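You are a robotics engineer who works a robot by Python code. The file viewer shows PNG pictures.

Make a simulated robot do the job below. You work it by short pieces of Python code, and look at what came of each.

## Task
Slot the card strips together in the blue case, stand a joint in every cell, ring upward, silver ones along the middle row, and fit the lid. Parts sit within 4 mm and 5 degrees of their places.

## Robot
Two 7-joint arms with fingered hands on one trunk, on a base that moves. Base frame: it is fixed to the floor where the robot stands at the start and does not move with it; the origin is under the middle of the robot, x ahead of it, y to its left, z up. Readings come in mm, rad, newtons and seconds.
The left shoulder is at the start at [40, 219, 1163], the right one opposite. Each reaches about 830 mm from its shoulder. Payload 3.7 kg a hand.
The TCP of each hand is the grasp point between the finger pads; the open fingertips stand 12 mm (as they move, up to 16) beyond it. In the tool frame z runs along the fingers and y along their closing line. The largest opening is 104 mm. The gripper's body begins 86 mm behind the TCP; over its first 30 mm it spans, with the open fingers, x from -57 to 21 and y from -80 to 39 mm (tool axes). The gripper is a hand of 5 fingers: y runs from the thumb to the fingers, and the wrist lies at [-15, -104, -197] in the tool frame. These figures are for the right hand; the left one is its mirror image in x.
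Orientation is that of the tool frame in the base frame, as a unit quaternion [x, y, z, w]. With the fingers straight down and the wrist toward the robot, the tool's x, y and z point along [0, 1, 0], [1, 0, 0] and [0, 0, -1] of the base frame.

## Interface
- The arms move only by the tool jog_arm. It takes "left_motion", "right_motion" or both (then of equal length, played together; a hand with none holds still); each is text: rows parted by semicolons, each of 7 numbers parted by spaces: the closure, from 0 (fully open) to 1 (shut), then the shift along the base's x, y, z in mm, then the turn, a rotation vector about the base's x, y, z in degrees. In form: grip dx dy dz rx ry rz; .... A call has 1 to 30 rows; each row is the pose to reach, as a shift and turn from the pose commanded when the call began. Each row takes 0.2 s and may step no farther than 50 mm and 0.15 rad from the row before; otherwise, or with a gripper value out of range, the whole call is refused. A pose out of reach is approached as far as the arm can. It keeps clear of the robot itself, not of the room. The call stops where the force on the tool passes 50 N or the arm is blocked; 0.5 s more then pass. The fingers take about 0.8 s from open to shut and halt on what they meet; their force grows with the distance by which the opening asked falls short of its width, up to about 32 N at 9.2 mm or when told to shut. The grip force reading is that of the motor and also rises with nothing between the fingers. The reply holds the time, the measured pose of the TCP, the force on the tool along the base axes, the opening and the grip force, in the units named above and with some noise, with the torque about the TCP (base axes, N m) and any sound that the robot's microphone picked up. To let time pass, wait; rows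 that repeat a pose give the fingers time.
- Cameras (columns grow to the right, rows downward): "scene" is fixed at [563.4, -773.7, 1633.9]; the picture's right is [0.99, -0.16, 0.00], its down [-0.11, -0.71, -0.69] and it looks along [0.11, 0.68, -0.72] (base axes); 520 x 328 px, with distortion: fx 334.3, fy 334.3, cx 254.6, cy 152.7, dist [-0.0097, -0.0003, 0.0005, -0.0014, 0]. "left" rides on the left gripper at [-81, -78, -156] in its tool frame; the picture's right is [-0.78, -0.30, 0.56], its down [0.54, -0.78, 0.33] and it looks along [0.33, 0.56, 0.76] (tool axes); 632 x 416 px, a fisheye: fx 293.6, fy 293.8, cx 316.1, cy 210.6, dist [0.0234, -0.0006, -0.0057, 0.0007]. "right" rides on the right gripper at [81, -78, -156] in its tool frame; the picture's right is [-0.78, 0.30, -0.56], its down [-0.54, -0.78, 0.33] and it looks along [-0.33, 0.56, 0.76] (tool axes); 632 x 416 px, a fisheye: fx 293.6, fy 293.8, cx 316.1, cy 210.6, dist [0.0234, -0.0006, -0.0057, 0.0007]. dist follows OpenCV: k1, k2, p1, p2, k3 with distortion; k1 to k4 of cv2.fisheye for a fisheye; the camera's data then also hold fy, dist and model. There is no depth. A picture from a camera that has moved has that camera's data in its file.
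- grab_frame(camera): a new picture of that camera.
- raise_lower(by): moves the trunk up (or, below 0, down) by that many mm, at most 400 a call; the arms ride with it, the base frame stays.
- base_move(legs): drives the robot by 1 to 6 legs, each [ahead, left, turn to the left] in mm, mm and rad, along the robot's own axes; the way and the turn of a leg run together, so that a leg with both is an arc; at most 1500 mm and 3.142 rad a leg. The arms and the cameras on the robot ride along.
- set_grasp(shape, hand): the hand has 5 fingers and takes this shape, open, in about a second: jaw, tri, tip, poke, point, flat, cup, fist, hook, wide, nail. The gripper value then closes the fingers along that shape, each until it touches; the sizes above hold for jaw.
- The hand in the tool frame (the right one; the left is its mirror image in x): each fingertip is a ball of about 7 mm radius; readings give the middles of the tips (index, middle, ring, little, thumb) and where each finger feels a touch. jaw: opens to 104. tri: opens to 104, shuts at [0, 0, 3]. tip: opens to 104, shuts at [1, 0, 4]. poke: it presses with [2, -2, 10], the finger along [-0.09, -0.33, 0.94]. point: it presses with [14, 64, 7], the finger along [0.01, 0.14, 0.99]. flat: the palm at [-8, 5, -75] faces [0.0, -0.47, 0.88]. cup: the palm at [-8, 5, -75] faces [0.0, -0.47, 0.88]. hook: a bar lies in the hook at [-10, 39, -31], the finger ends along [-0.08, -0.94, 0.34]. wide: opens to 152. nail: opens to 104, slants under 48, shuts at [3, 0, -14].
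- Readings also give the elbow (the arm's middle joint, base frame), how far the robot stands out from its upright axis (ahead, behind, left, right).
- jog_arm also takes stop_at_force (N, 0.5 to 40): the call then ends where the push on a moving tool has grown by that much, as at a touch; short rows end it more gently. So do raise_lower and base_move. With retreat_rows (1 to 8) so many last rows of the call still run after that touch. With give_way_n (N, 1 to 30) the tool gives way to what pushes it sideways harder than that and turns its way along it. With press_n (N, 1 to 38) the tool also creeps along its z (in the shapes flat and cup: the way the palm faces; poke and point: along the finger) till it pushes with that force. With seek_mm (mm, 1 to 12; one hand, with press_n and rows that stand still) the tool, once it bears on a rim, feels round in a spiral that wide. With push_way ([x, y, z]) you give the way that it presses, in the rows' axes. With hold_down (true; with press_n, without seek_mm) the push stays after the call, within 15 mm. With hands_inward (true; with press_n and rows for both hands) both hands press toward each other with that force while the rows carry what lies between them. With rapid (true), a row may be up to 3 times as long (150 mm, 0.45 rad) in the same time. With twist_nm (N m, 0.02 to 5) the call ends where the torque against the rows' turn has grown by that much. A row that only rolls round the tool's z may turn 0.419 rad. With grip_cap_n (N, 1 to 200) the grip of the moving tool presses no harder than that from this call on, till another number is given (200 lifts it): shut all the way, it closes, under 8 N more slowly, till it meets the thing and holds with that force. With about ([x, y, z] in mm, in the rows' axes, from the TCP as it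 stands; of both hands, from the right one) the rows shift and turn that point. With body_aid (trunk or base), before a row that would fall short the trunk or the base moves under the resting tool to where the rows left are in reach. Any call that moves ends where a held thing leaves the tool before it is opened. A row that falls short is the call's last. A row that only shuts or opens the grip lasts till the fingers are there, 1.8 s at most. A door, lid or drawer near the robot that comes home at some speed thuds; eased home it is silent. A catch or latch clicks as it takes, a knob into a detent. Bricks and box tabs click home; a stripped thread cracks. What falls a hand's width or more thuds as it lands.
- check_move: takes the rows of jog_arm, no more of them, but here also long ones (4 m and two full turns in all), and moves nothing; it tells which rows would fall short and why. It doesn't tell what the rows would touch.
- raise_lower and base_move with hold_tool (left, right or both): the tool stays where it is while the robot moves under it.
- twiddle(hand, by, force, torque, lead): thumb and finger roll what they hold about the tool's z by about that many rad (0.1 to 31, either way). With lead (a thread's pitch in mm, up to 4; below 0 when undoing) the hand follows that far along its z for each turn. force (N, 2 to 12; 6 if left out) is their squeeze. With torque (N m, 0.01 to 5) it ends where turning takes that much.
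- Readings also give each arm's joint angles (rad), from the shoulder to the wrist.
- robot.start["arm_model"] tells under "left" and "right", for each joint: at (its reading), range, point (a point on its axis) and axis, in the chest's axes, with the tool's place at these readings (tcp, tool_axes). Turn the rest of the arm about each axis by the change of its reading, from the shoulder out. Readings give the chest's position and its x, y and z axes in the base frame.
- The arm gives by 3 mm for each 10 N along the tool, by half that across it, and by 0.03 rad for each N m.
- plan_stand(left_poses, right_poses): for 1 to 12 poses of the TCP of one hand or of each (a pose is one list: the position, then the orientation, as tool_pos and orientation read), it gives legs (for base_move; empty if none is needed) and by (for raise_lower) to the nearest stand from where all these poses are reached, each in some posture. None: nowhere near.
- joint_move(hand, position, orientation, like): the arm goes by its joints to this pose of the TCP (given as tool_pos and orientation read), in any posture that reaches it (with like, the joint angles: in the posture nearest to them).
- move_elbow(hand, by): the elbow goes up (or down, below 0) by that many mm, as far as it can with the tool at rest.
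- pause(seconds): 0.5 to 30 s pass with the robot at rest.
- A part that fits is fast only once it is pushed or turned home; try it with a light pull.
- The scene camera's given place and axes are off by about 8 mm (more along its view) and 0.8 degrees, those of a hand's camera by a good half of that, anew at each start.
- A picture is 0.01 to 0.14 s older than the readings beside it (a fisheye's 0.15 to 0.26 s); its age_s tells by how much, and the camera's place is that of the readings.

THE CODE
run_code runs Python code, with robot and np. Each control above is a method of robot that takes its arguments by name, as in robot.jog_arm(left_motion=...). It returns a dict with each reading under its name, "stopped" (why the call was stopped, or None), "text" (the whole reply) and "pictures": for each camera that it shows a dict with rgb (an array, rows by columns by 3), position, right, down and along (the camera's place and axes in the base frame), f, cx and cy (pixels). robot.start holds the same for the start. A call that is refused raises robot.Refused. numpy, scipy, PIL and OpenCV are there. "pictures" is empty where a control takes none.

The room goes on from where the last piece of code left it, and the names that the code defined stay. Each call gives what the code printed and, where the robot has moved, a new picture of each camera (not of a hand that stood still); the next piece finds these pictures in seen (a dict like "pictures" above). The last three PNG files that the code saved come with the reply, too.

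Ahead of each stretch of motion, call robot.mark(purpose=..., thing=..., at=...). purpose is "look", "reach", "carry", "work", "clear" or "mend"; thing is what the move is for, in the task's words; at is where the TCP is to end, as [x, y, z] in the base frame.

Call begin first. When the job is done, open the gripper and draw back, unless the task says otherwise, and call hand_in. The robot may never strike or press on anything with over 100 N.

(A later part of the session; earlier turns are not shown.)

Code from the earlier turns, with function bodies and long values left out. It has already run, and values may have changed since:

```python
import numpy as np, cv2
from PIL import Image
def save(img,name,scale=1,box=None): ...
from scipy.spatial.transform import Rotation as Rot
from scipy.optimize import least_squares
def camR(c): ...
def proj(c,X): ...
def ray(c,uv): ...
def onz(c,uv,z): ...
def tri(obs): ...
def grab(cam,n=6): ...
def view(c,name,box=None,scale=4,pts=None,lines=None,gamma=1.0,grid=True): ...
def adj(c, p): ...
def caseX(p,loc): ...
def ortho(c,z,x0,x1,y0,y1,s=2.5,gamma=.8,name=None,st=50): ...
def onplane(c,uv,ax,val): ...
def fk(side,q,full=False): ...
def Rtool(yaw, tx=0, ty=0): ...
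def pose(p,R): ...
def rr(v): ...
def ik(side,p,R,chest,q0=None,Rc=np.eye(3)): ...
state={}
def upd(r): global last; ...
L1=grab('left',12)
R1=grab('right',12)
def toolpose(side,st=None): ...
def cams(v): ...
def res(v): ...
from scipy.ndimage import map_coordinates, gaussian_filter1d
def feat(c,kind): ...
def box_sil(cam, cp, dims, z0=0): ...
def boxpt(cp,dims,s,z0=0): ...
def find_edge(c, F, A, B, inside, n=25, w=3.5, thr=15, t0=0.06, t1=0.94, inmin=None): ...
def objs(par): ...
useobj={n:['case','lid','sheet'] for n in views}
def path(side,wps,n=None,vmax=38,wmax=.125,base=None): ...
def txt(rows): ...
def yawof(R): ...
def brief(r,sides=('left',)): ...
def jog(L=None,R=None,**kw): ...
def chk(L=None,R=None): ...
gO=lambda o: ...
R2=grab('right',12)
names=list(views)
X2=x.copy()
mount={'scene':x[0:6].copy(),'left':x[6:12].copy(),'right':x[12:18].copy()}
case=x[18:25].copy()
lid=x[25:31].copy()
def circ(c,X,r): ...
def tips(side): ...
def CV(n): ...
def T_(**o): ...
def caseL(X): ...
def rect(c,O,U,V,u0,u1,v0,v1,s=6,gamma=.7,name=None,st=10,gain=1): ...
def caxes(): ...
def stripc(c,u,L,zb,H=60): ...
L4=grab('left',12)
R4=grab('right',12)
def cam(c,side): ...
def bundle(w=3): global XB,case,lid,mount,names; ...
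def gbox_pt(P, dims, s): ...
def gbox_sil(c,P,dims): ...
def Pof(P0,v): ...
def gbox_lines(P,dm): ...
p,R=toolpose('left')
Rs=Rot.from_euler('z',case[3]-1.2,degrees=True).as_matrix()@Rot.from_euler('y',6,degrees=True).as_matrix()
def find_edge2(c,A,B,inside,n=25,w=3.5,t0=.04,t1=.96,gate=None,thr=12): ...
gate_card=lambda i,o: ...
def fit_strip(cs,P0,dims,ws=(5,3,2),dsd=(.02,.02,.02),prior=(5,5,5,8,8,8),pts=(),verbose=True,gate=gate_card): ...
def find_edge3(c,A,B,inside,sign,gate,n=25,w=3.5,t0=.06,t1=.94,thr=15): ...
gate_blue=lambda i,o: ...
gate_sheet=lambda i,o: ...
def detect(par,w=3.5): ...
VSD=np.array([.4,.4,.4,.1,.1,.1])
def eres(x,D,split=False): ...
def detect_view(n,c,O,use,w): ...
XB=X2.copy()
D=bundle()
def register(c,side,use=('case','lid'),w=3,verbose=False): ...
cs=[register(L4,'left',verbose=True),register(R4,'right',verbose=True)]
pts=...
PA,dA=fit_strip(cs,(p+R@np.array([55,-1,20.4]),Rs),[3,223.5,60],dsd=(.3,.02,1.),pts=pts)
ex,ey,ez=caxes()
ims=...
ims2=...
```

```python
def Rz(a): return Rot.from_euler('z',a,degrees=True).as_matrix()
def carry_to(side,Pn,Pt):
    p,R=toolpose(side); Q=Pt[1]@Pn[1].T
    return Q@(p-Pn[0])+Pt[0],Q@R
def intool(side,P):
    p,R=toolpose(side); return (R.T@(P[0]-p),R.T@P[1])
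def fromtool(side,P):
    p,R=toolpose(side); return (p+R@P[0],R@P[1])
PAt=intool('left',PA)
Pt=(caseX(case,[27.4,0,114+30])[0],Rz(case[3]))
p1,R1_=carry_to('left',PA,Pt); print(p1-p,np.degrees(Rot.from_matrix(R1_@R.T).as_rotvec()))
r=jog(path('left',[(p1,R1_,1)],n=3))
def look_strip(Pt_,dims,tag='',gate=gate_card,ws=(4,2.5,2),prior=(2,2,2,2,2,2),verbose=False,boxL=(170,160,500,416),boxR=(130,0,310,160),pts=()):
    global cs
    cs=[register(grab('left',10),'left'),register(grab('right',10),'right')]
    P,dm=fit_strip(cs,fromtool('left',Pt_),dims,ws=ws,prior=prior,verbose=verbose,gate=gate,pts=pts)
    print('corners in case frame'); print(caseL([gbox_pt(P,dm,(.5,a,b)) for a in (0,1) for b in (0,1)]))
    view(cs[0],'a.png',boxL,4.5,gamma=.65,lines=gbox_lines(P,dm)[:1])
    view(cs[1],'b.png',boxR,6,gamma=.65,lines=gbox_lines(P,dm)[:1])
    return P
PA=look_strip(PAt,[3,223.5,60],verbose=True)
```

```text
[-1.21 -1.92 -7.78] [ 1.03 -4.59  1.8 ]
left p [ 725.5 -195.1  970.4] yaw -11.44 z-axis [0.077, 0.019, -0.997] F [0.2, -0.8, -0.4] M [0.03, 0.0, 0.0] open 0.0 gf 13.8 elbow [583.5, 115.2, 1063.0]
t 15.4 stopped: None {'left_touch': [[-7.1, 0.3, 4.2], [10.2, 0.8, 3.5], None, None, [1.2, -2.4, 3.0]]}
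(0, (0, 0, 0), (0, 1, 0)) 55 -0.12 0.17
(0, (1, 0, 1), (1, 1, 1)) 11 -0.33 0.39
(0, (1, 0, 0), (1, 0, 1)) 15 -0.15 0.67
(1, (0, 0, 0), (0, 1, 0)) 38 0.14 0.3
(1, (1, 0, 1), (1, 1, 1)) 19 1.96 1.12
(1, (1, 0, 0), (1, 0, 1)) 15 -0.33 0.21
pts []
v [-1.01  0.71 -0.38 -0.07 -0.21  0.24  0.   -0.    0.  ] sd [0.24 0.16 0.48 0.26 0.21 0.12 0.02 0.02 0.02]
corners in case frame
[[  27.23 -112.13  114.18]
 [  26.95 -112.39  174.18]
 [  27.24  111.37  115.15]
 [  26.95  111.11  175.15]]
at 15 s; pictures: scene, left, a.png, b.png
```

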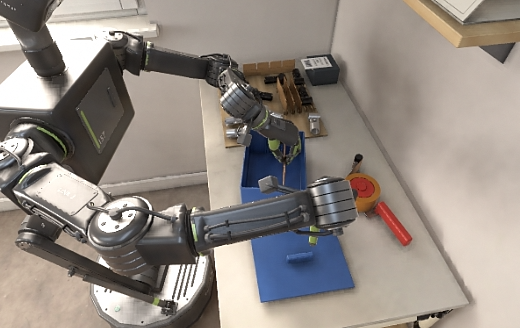

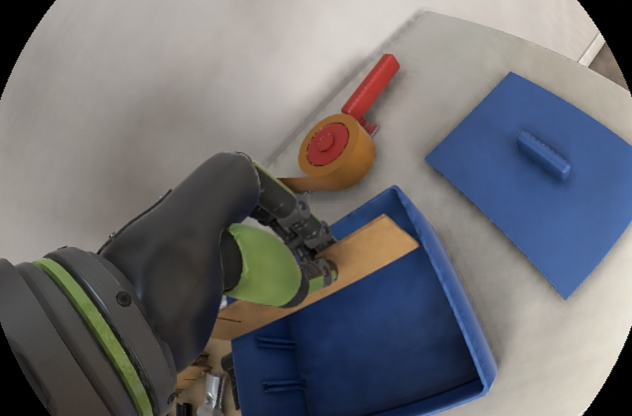

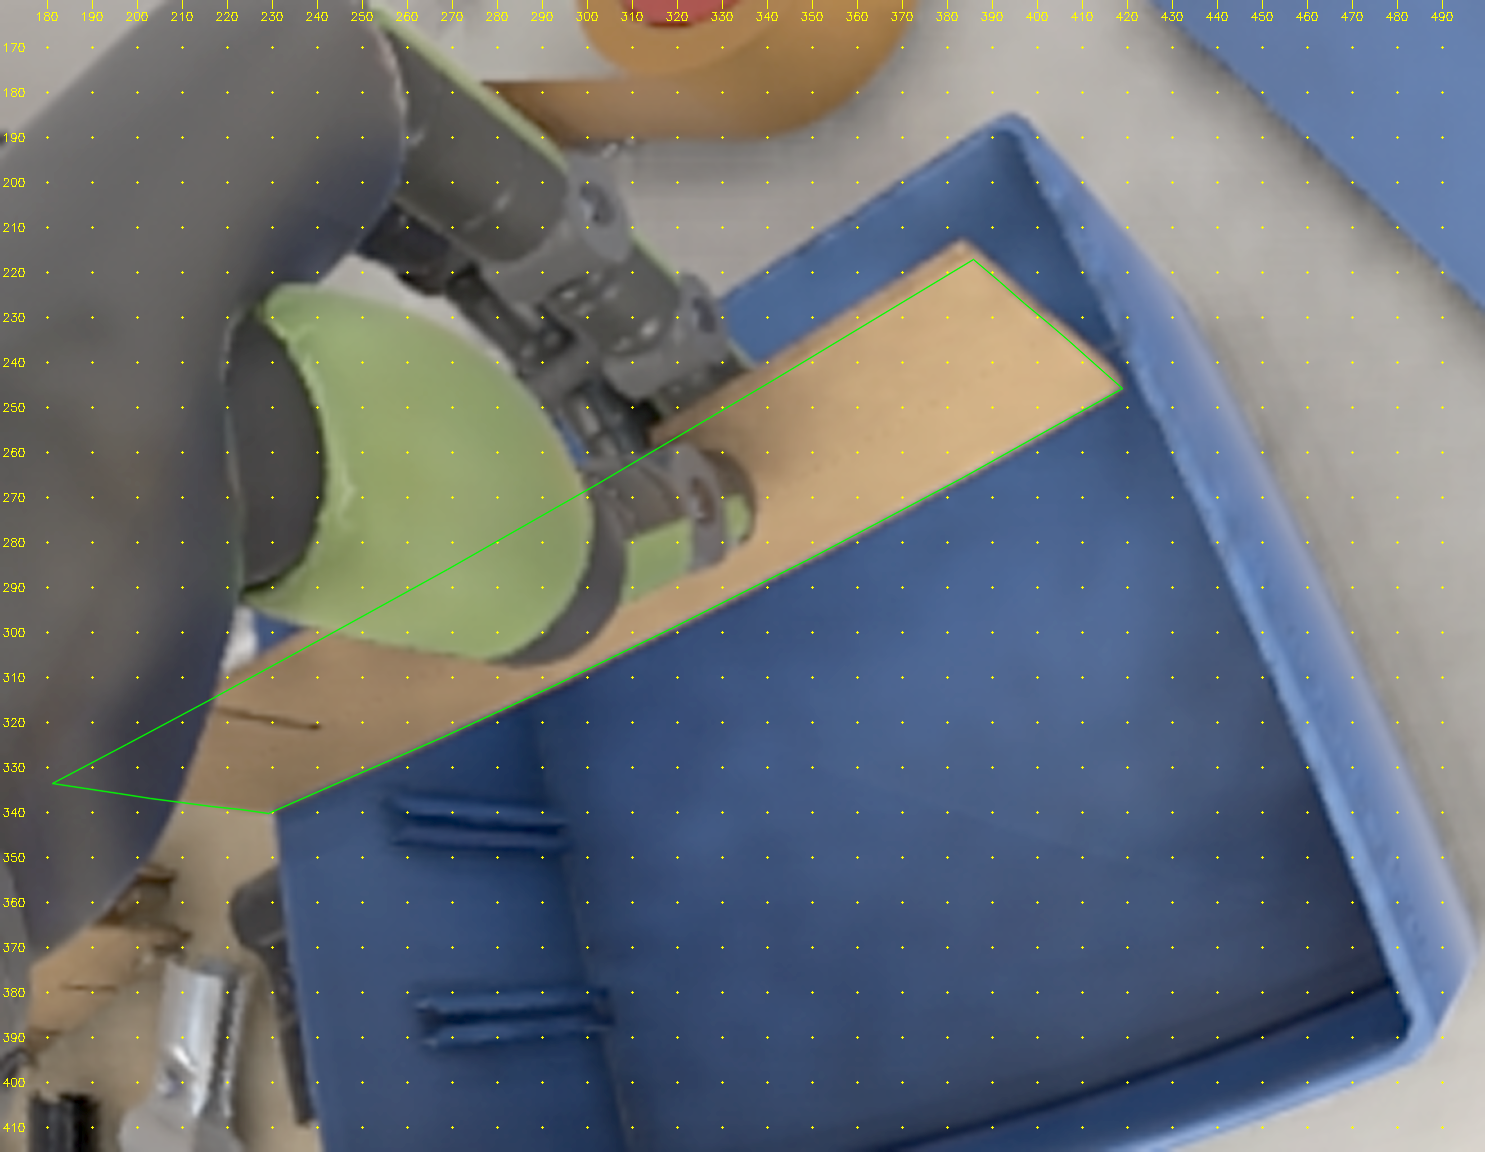

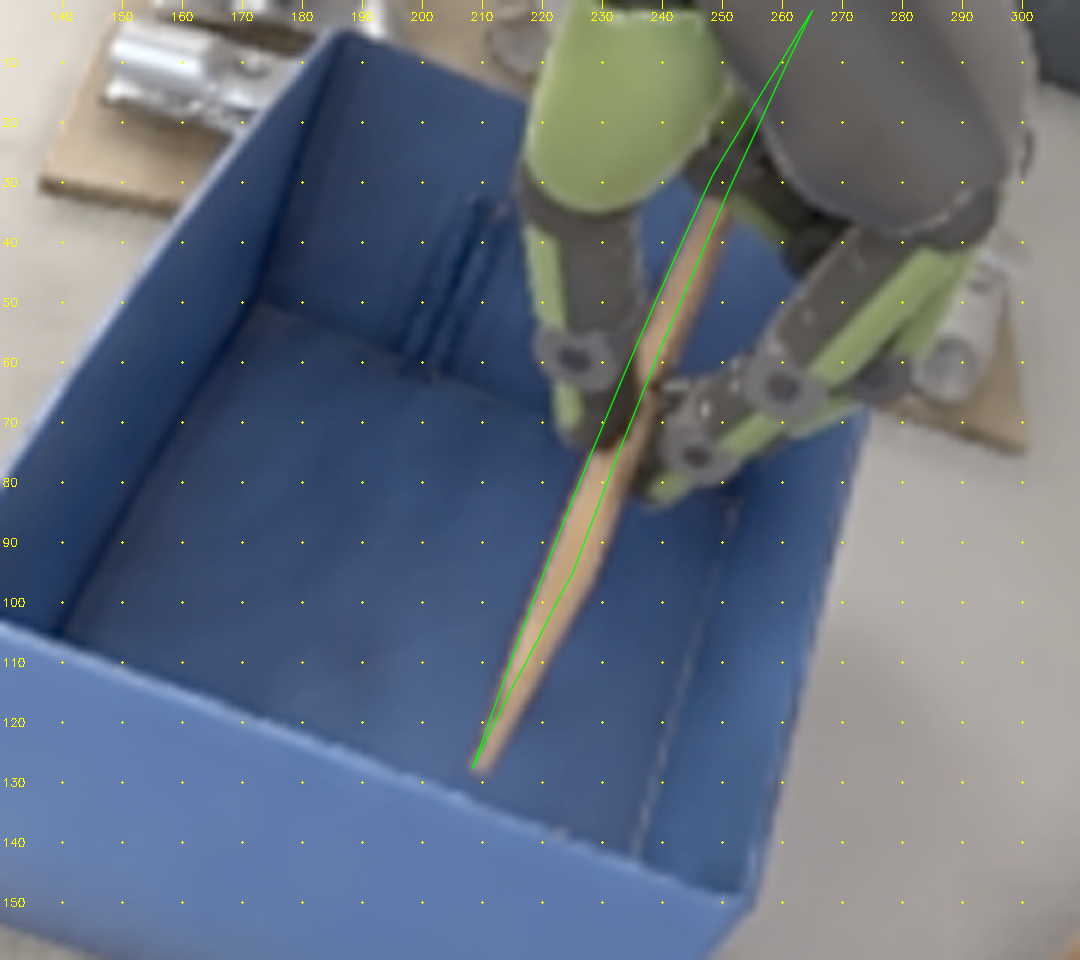

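```python
def rel(g,d,n,w=(0,0,0)):
    return [(g,np.array(d,float)*(i+1)/n,np.array(w,float)*(i+1)/n) for i in range(n)]
ex,ey,ez=caxes()
PAt=intool('left',PA)
r=jog(rel(1,ex*.2+ey*.3+[0,0,-54],11),stop_at_force=4)
PA=look_strip(PAt,[3,223.5,60],verbose=True)
```

```text
left p [ 725.  -193.7  916.6] yaw -11.29 z-axis [0.079, 0.021, -0.997] F [0.2, -1.4, -0.1] M [0.14, -0.03, -0.01] open 0.0 gf 13.9 elbow [572.9, 120.7, 1032.5]
t 17.9 stopped: None {'left_touch': [[-6.6, 0.1, 4.0], [10.2, 1.4, 2.4], None, None, [1.0, -2.0, 2.8]]}
(0, (0, 0, 0), (0, 1, 0)) 24 -0.04 0.17
(0, (1, 0, 1), (1, 1, 1)) 8 -0.16 0.11
(0, (0, 0, 0), (0, 0, 1)) 3 0.07 0.15
(1, (0, 0, 0), (0, 1, 0)) 22 0.14 0.12
(1, (1, 0, 1), (1, 1, 1)) 17 -0.22 0.73
pts []
v [-0.13  2.91 18.25 14.38 -3.08  0.7  -0.   -0.    0.  ] sd [0.3  0.29 1.15 0.84 0.24 0.26 0.02 0.02 0.02]
corners in case frame
[[  26.94  -96.56   51.23]
 [  26.96 -112.13  109.17]
 [  23.76  119.26  109.22]
 [  23.79  103.69  167.16]]
at 18 s; pictures: scene, left, a.png, b.png
```

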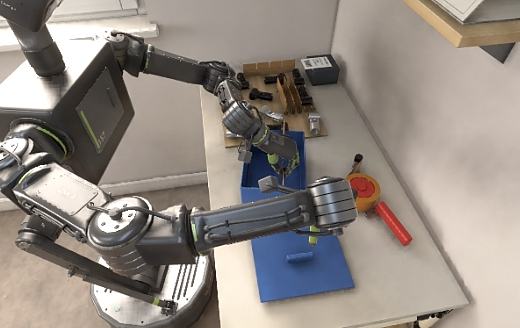

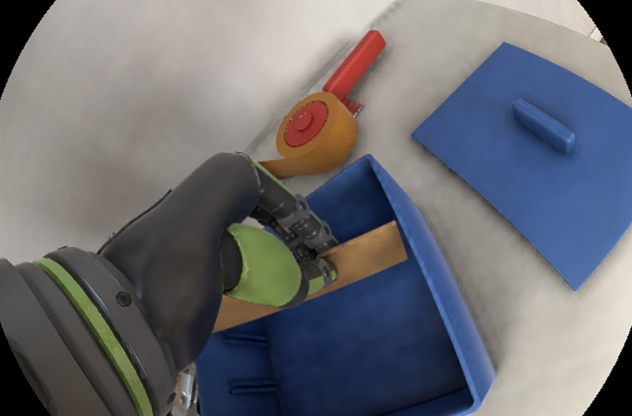

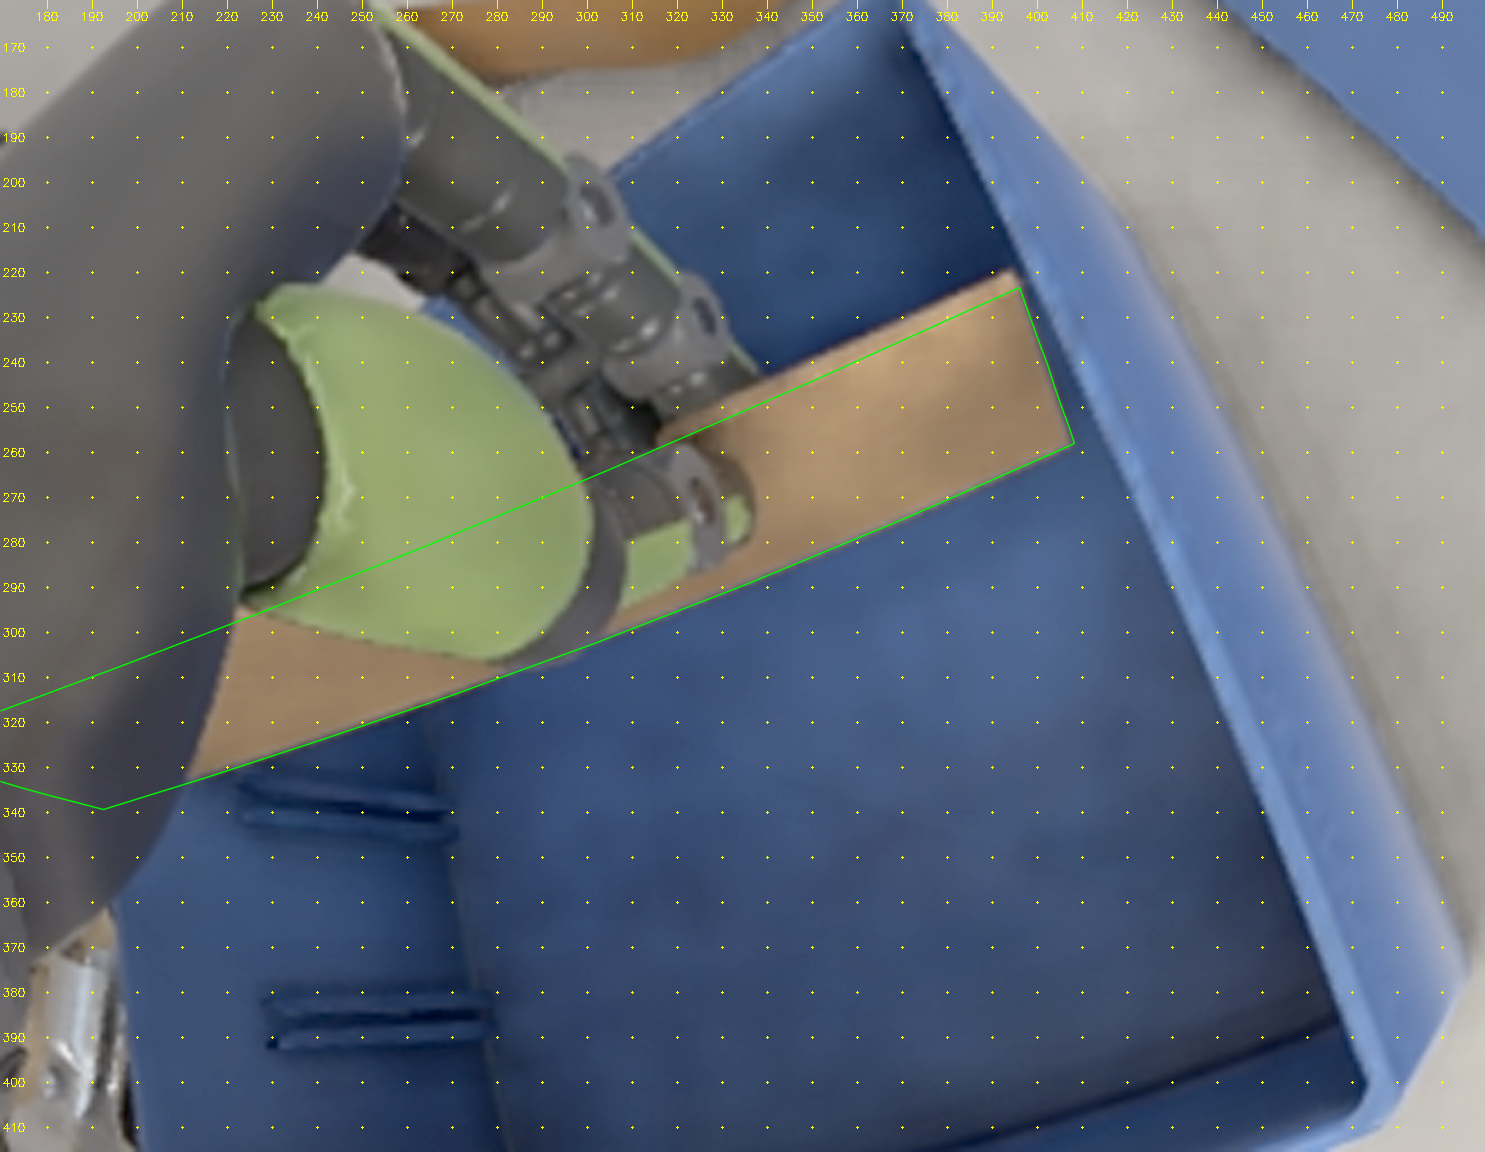

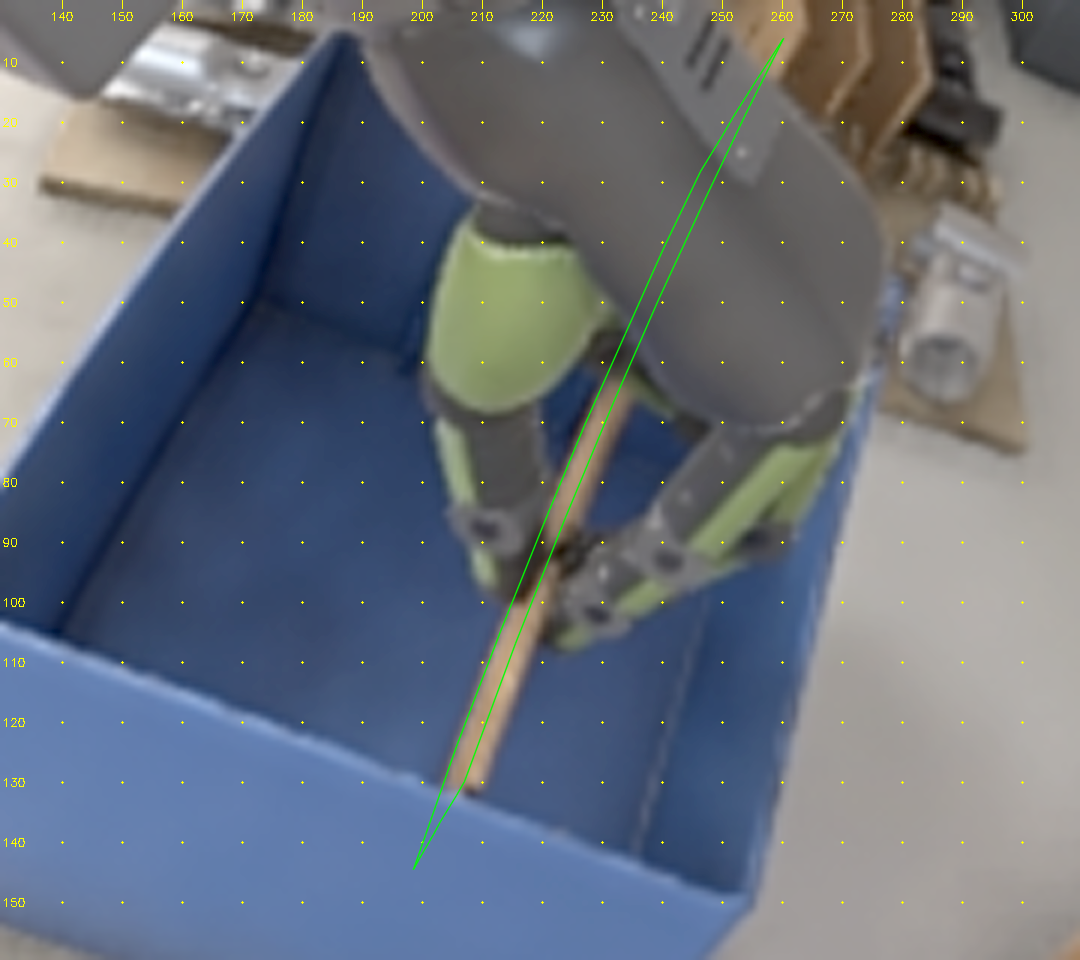

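```python
PA,_=fit_strip(cs,PA,[3,223.5,60],ws=(3,2),prior=(5,5,5,8,8,8),pts=[(0,(0,0,0),(407.5,258),.6),(0,(1,0,1),(394,219.3),.6)])
print(caseL([gbox_pt(PA,dA,(.5,a,b)) for a in (0,1) for b in (0,1)]))
PAt=intool('left',PA); p,R=toolpose('left')
def stripP(x,yr,zr,pitch,L=223.5,yaw=0,roll=0):
    # pose with bottom right corner at case-local (x,yr,zr), left end raised by pitch
    Rr=Rz(case[3]+yaw)@Rot.from_euler('x',pitch,degrees=True).as_matrix()@Rot.from_euler('y',roll,degrees=True).as_matrix()
    return (caseX(case,[x,yr,zr])[0]+Rr@np.array([0,L/2,30]),Rr)
Pt=stripP(27.4,-112.0,103,3.0)
p1,R1_=carry_to('left',PA,Pt); print(p1-p,np.degrees(Rot.from_matrix(R1_@R.T).as_rotvec()))
rows=path('left',[(p+[0,0,4],R,1),(p1,R1_,1)],n=8)
for g,d,w in rows:
    Q=Rot.from_rotvec(np.radians(w)).as_matrix(); Pk=(p+d+Q@(PA[0]-p),Q@PA[1]); c_=caseL([gbox_pt(Pk,dA,(.5,a,b)) for a in (0,1) for b in (0,1)])
    t=(109.7-c_[0,2])/(c_[1,2]-c_[0,2]); print(c_[0].round(1),c_[2].round(1),'right edge at rim',round(c_[0,1]+t*(c_[1,1]-c_[0,1]),1))
```

```text
(0, (0, 0, 0), (0, 1, 0)) 43 -0.06 0.13
(0, (1, 0, 1), (1, 1, 1)) 8 -0.05 0.08
(0, (0, 0, 0), (0, 0, 1)) 15 -0.01 0.11
(1, (0, 0, 0), (0, 1, 0)) 22 0.1 0.15
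(1, (1, 0, 1), (1, 1, 1)) 16 -0.15 0.67
pts [[0.2, 0.6], [0.4, 0.6]]
v [-0.    0.12  0.79  0.48 -0.11  0.07  0.   -0.    0.  ] sd [0.27 0.15 0.56 0.32 0.21 0.15 0.02 0.02 0.02]
[[  27.02  -95.94   51.14]
 [  27.07 -112.01  108.96]
 [  23.6   119.37  111.  ]
 [  23.65  103.3   168.82]]
[ 0.29 -3.9  41.91] [-12.18   2.96  -0.87]
[ 27.  -96.3  56.2] [ 23.7 119.3 115. ] right edge at rim -110.9
[ 27.1 -98.9  63.3] [ 24.3 118.6 114.9] right edge at rim -109.9
[  27.2 -101.4   70.4] [ 24.9 117.6 114.8] right edge at rim -109.4
[  27.2 -103.9   77.7] [ 25.4 116.5 114.7] right edge at rim -109.3
[  27.3 -106.3   84.9] [ 26.  115.2 114.7] right edge at rim -109.6
[  27.3 -108.7   92.3] [ 26.6 113.7 114.7] right edge at rim -110.4
[  27.4 -111.    99.6] [ 27.1 112.  114.7] right edge at rim -111.7
[  27.4 -112.   103. ] [ 27.4 111.2 114.7] right edge at rim -112.4
at 18 s; pictures: none, as the robot has not moved
```

```python
robot.mark(purpose='mend',thing='long card strip',at=[float(a) for a in p1])
r=jog(rows)
PA=look_strip(PAt,[3,223.5,60],verbose=True,prior=(3,3,3,4,4,4))
view(cs[0],'c.png',(370,200,450,280),12,gamma=.65);
```

```text
left p [ 724.7 -196.9  958.3] yaw -11.17 z-axis [0.025, -0.188, -0.982] F [0.6, 1.2, -0.1] M [0.08, -0.03, 0.0] open 0.0 gf 14.0 elbow [574.1, 147.5, 1038.4]
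t 20.0 stopped: None {'left_touch': [[-7.0, 0.2, 4.0], [10.0, 1.2, 3.0], None, None, [2.4, -3.3, 2.6]]}
(0, (0, 0, 0), (0, 1, 0)) 42 0.01 0.2
(0, (1, 0, 1), (1, 1, 1)) 8 -0.23 0.15
(0, (0, 0, 0), (0, 0, 1)) 15 -0.16 0.41
(1, (0, 0, 0), (0, 1, 0)) 34 -0.02 0.25
(1, (1, 0, 1), (1, 1, 1)) 18 1.48 1.02
(1, (1, 0, 0), (1, 0, 1)) 13 -0.61 0.3
pts []
v [ 1.73 -0.5  -3.16 -2.02  0.24 -1.37  0.    0.    0.  ] sd [0.24 0.14 0.56 0.33 0.22 0.13 0.02 0.02 0.02]
corners in case frame
[[  25.96 -112.58  103.38]
 [  25.83 -113.78  163.37]
 [  30.76  110.83  107.87]
 [  30.63  109.63  167.86]]
at 20 s; pictures: scene, left, a.png, b.png, c.png
```

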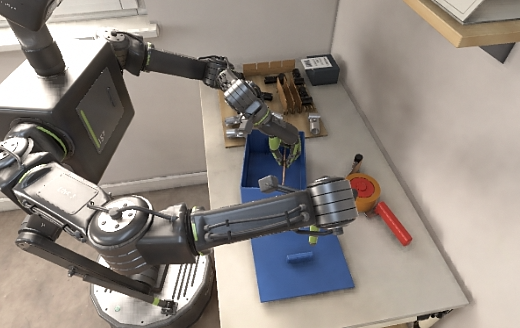

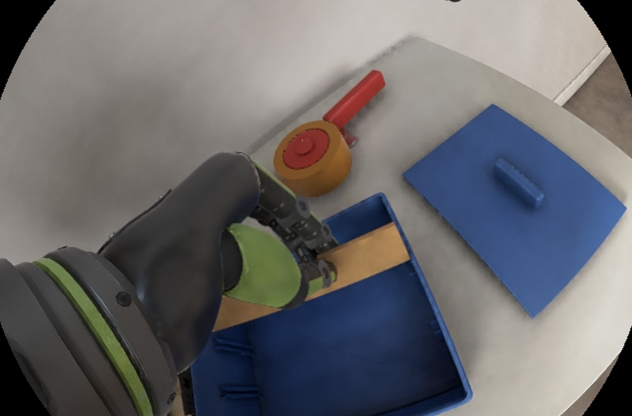

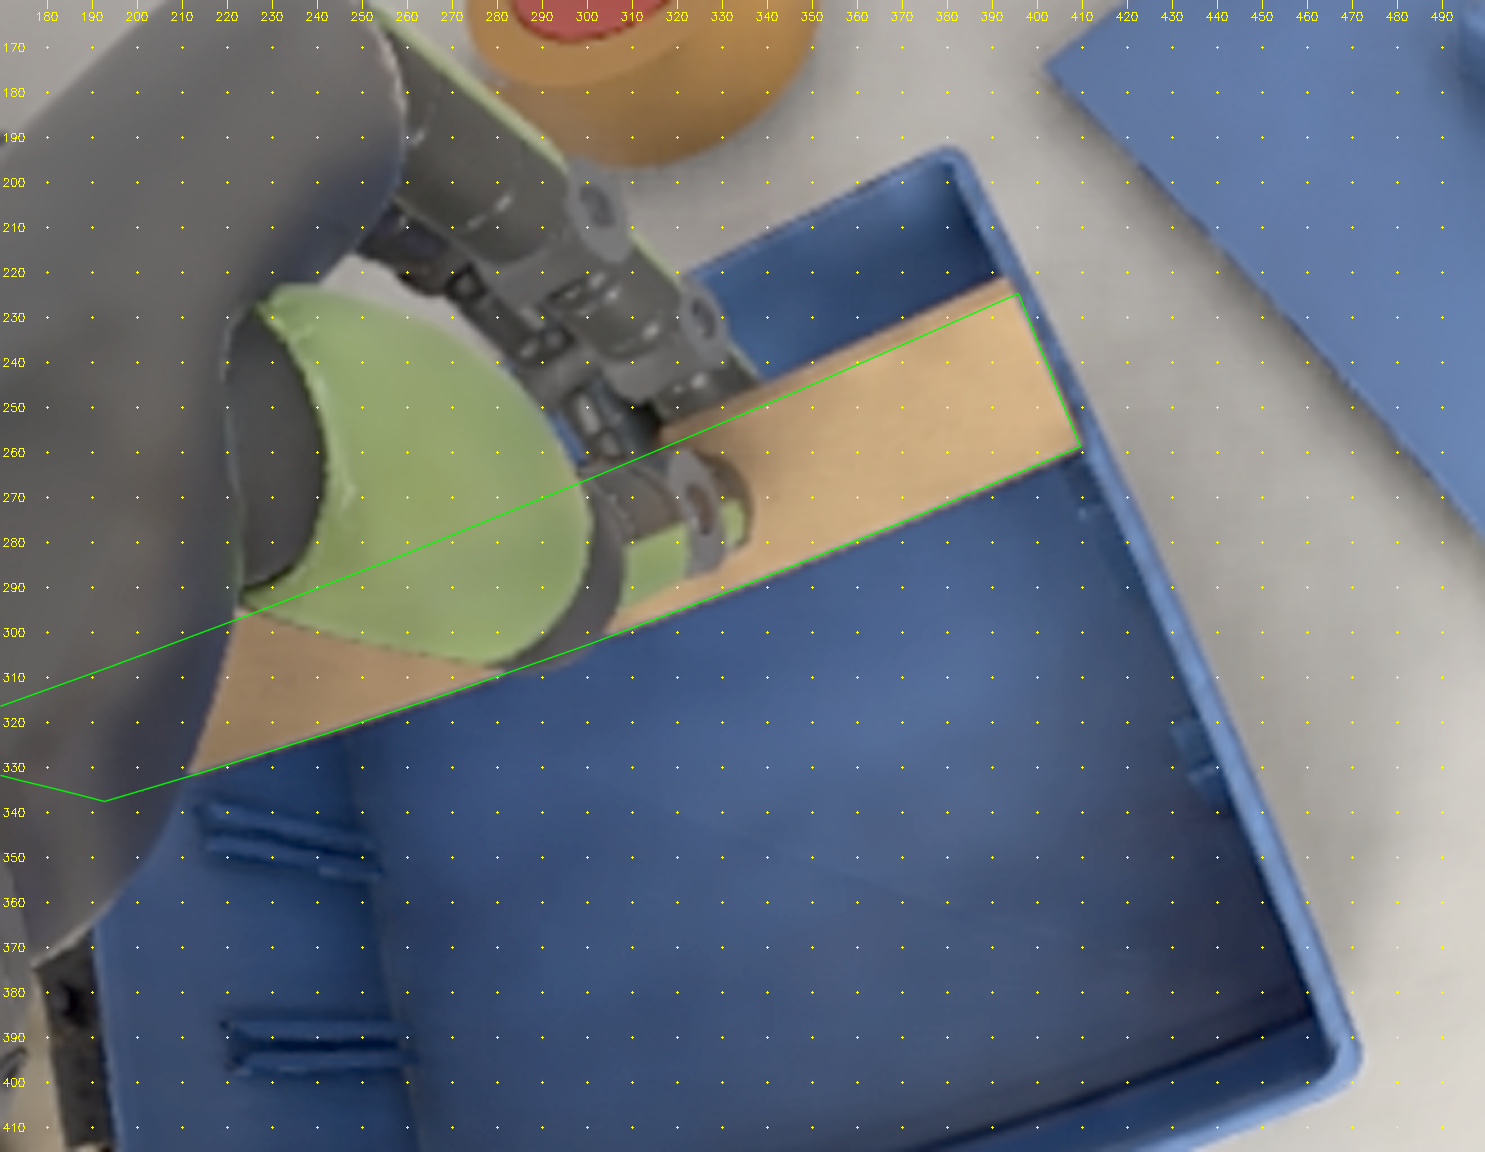

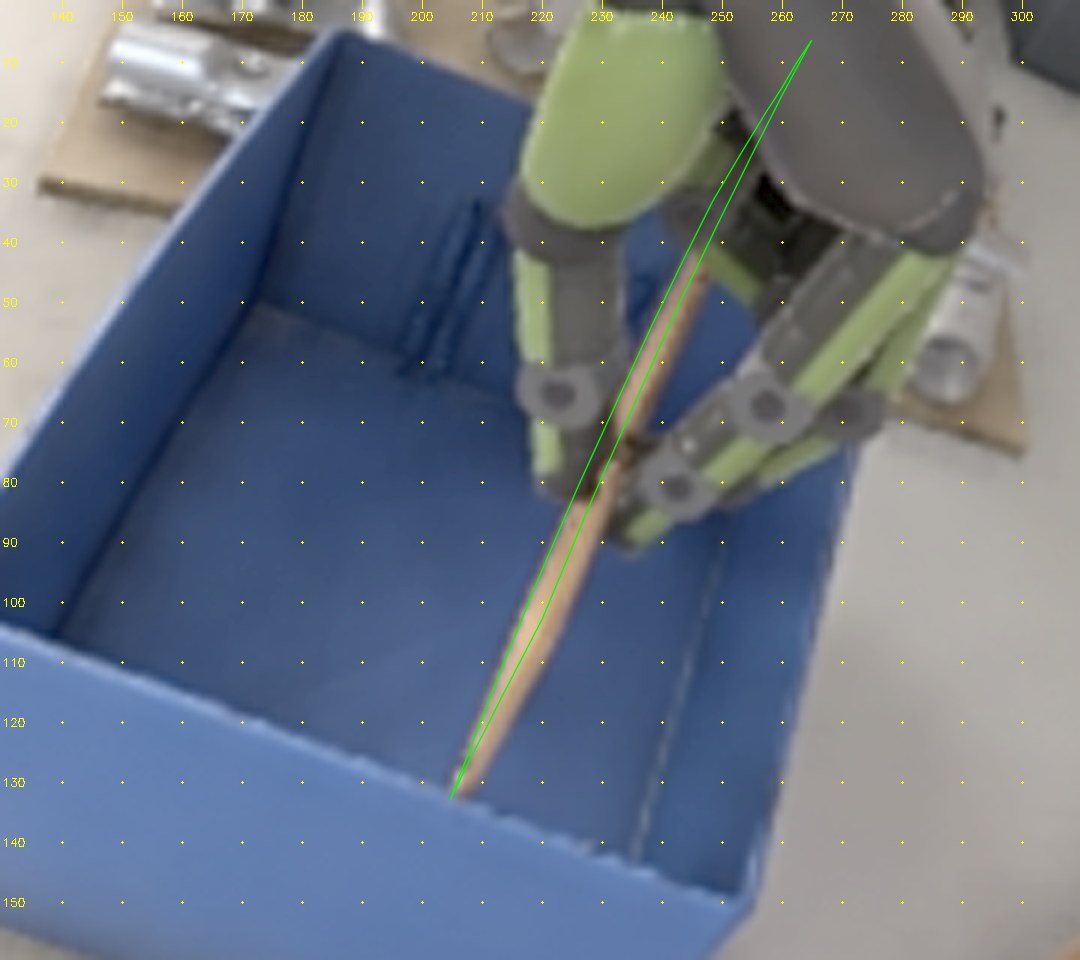

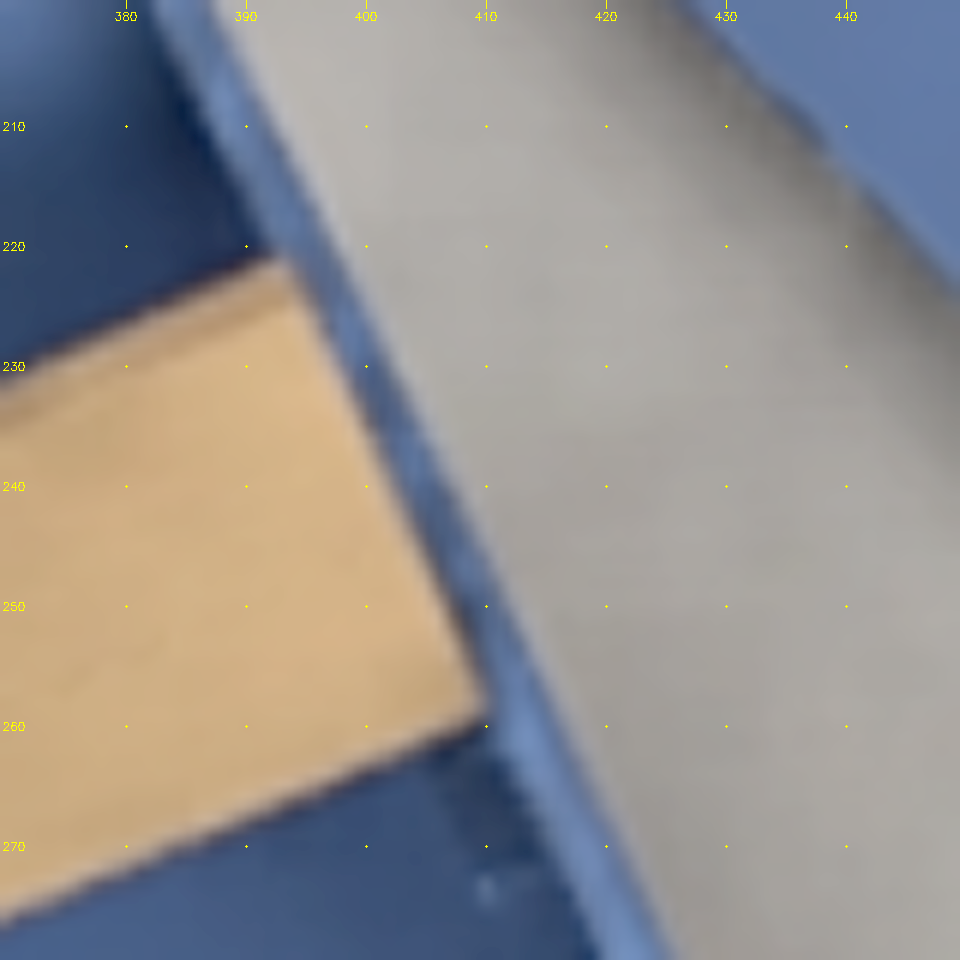

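```python
PAt=intool('left',PA); p,R=toolpose('left')
robot.mark(purpose='carry',thing='long card strip',at=[725,-195,860])
Pm=stripP(26.8,-112.5,97,0.8,yaw=-.4); Pt=stripP(27.4,-112.1,84,0.2)
pm,Rm=carry_to('left',PA,Pm); p1,R1_=carry_to('left',PA,Pt)
r=jog(path('left',[(pm,Rm,1),(p1,R1_,1)],n=5),stop_at_force=4)
PA=look_strip(PAt,[3,223.5,60],verbose=True,prior=(3,3,3,4,4,4))
```

```text
left p [ 724.2 -195.7  937.3] yaw -10.18 z-axis [0.022, -0.204, -0.979] F [0.8, 1.7, 0.2] M [0.08, -0.03, -0.02] open 0.0 gf 13.9 elbow [571.3, 152.8, 1022.9]
t 21.4 stopped: None {'left_touch': [[-8.5, -1.5, 4.4], [9.6, 0.5, 3.6], None, None, [0.8, -3.8, 2.8]]}
(0, (0, 0, 0), (0, 1, 0)) 36 -0.02 0.12
(0, (1, 0, 1), (1, 1, 1)) 10 -0.05 0.16
(0, (1, 0, 0), (1, 0, 1)) 15 0.01 0.35
(1, (0, 0, 0), (0, 1, 0)) 34 0.05 0.42
(1, (1, 0, 1), (1, 1, 1)) 16 -0.01 0.46
(1, (1, 0, 0), (1, 0, 1)) 8 -0.07 0.14
pts []
v [ 4.41 -1.07 -0.53 -0.26 -1.35 -2.61  0.    0.    0.  ] sd [0.18 0.14 0.5  0.31 0.18 0.12 0.02 0.02 0.02]
corners in case frame
[[  26.13 -112.33   82.64]
 [  24.68 -112.48  142.62]
 [  37.49  110.88   83.48]
 [  36.04  110.73  143.46]]
at 21 s; pictures: scene, left, a.png, b.png
```

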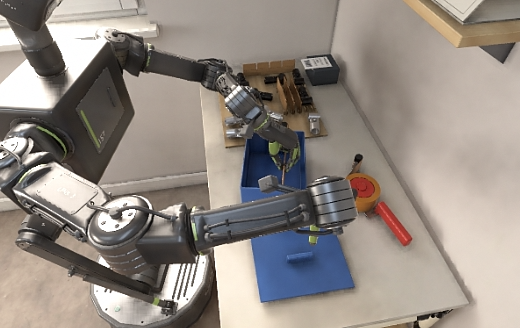

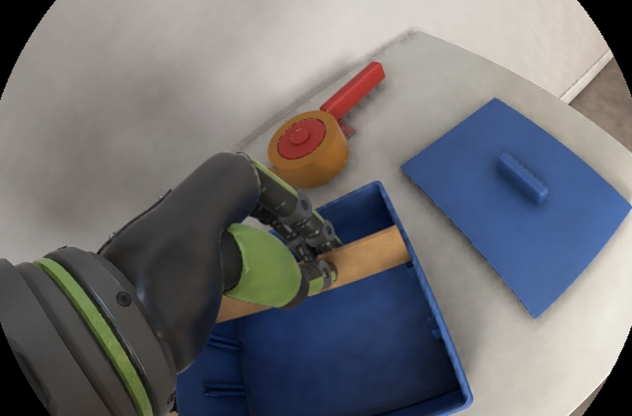

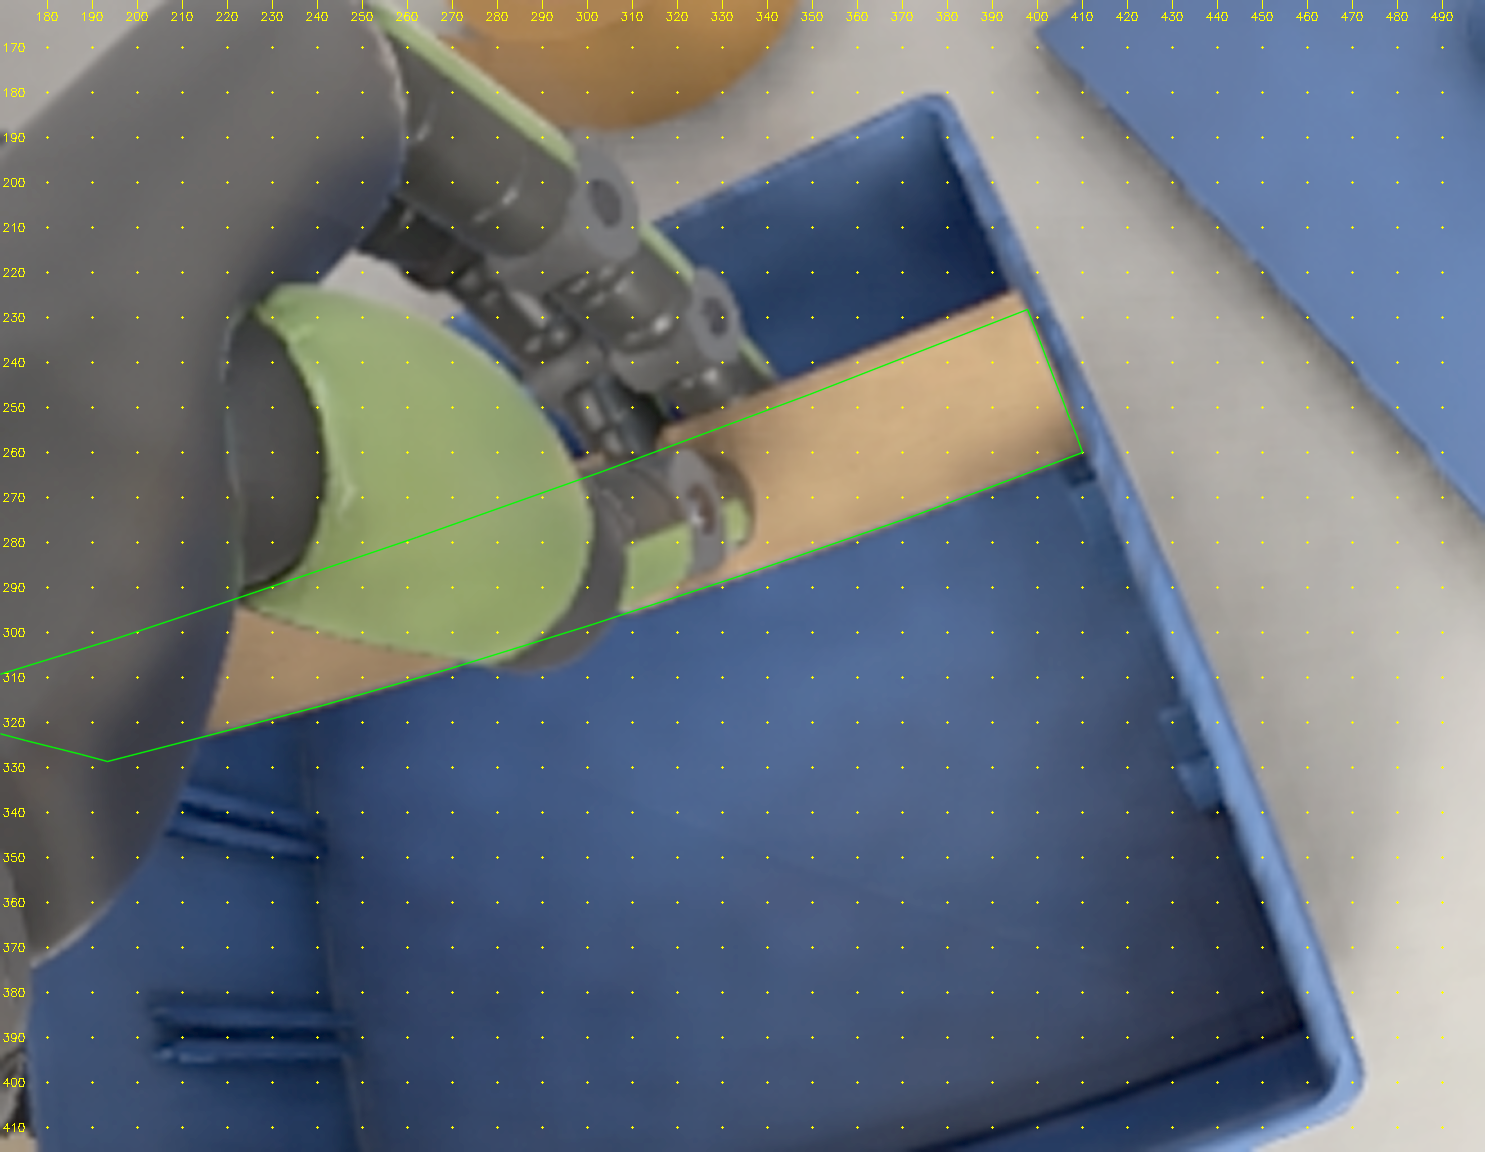

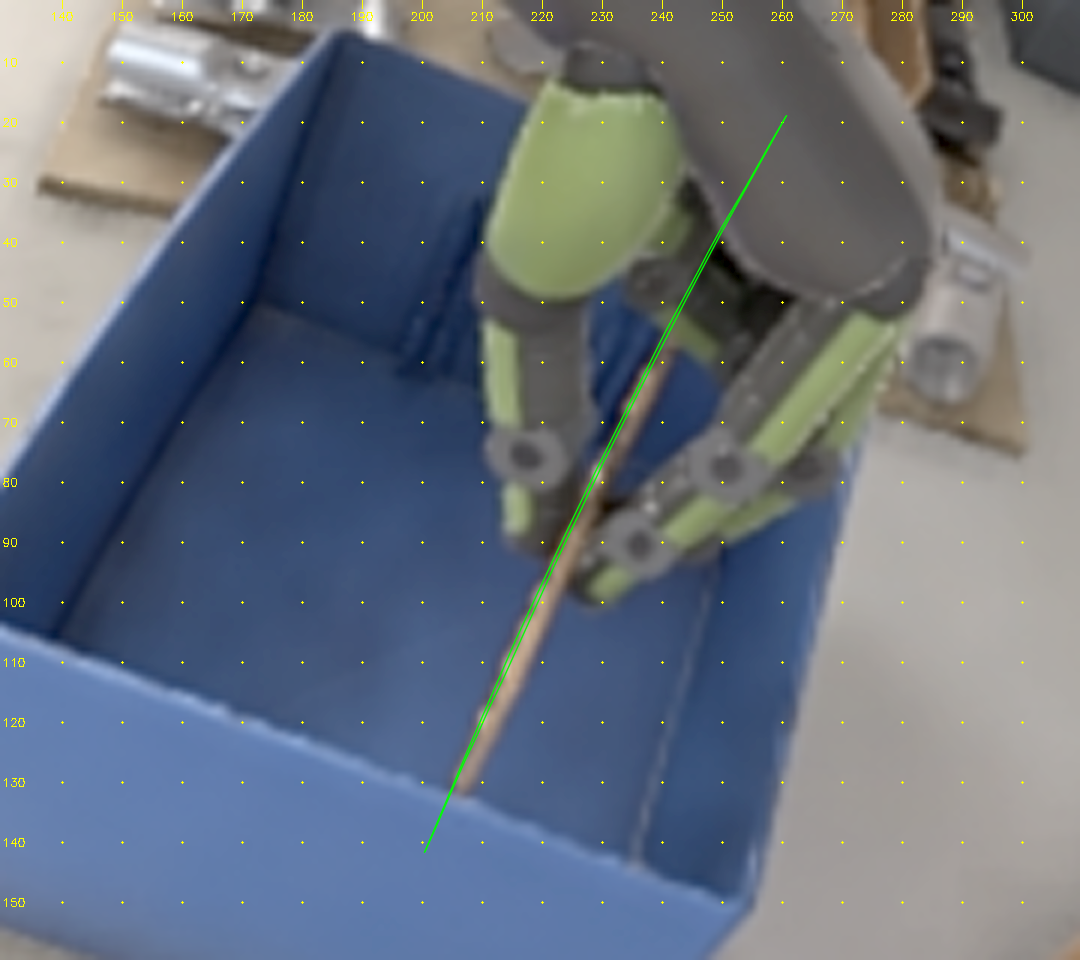

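```python
print(state['left_fingertips'])
PAt=intool('left',PA); p,R=toolpose('left')
Pt=stripP(27.0,-111.1,83.5,0.1,yaw=-1.5,roll=-.5)
p1,R1_=carry_to('left',PA,Pt); print(p1-p,np.degrees(Rot.from_matrix(R1_@R.T).as_rotvec()))
r=jog(path('left',[(p1,R1_,1)],n=2)); print(state['left_fingertips'])
PA=look_strip(PAt,[3,223.5,60],verbose=True,prior=(3,3,3,4,4,4),ws=(6,3,2))
```

```text
[[-9.1, 3.8, 4.2], [9.2, 5.6, 3.2], [24.7, -4.0, -64.9], [37.9, -5.3, -69.2], [1.7, -8.0, 2.9]]
[0.61 1.22 0.77] [0.12 0.87 1.42]
left p [ 724.6 -195.7  937.7] yaw -8.55 z-axis [0.014, -0.203, -0.979] F [0.2, 1.9, 0.3] M [0.1, -0.04, -0.01] open 0.0 gf 13.9 elbow [569.8, 145.0, 1026.3]
t 22.2 stopped: None {'left_touch': [[-8.6, -1.3, 3.9], [9.7, 0.9, 3.2], None, None, [0.9, -3.3, 3.0]]}
[[-9.1, 3.8, 4.2], [9.0, 6.1, 4.3], [24.7, -4.0, -64.9], [37.9, -5.3, -69.2], [0.4, -8.1, 3.1]]
(0, (0, 0, 0), (0, 1, 0)) 37 -0.09 0.11
(0, (1, 0, 1), (1, 1, 1)) 10 -0.16 0.18
(0, (1, 0, 0), (1, 0, 1)) 15 -0.06 0.57
(1, (0, 0, 0), (0, 1, 0)) 32 0.17 0.31
(1, (1, 0, 1), (1, 1, 1)) 19 0.08 0.83
(1, (1, 0, 0), (1, 0, 1)) 8 -0.17 0.38
pts []
v [ 0.92 -0.7  -0.5  -0.51  0.77 -1.22 -0.    0.    0.  ] sd [0.18 0.16 0.54 0.34 0.18 0.13 0.02 0.02 0.02]
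corners in case frame
[[  25.67 -113.14   84.05]
 [  25.74 -112.46  144.04]
 [  35.45  110.13   81.48]
 [  35.52  110.82  141.48]]
at 22 s; pictures: scene, a.png, b.png
```

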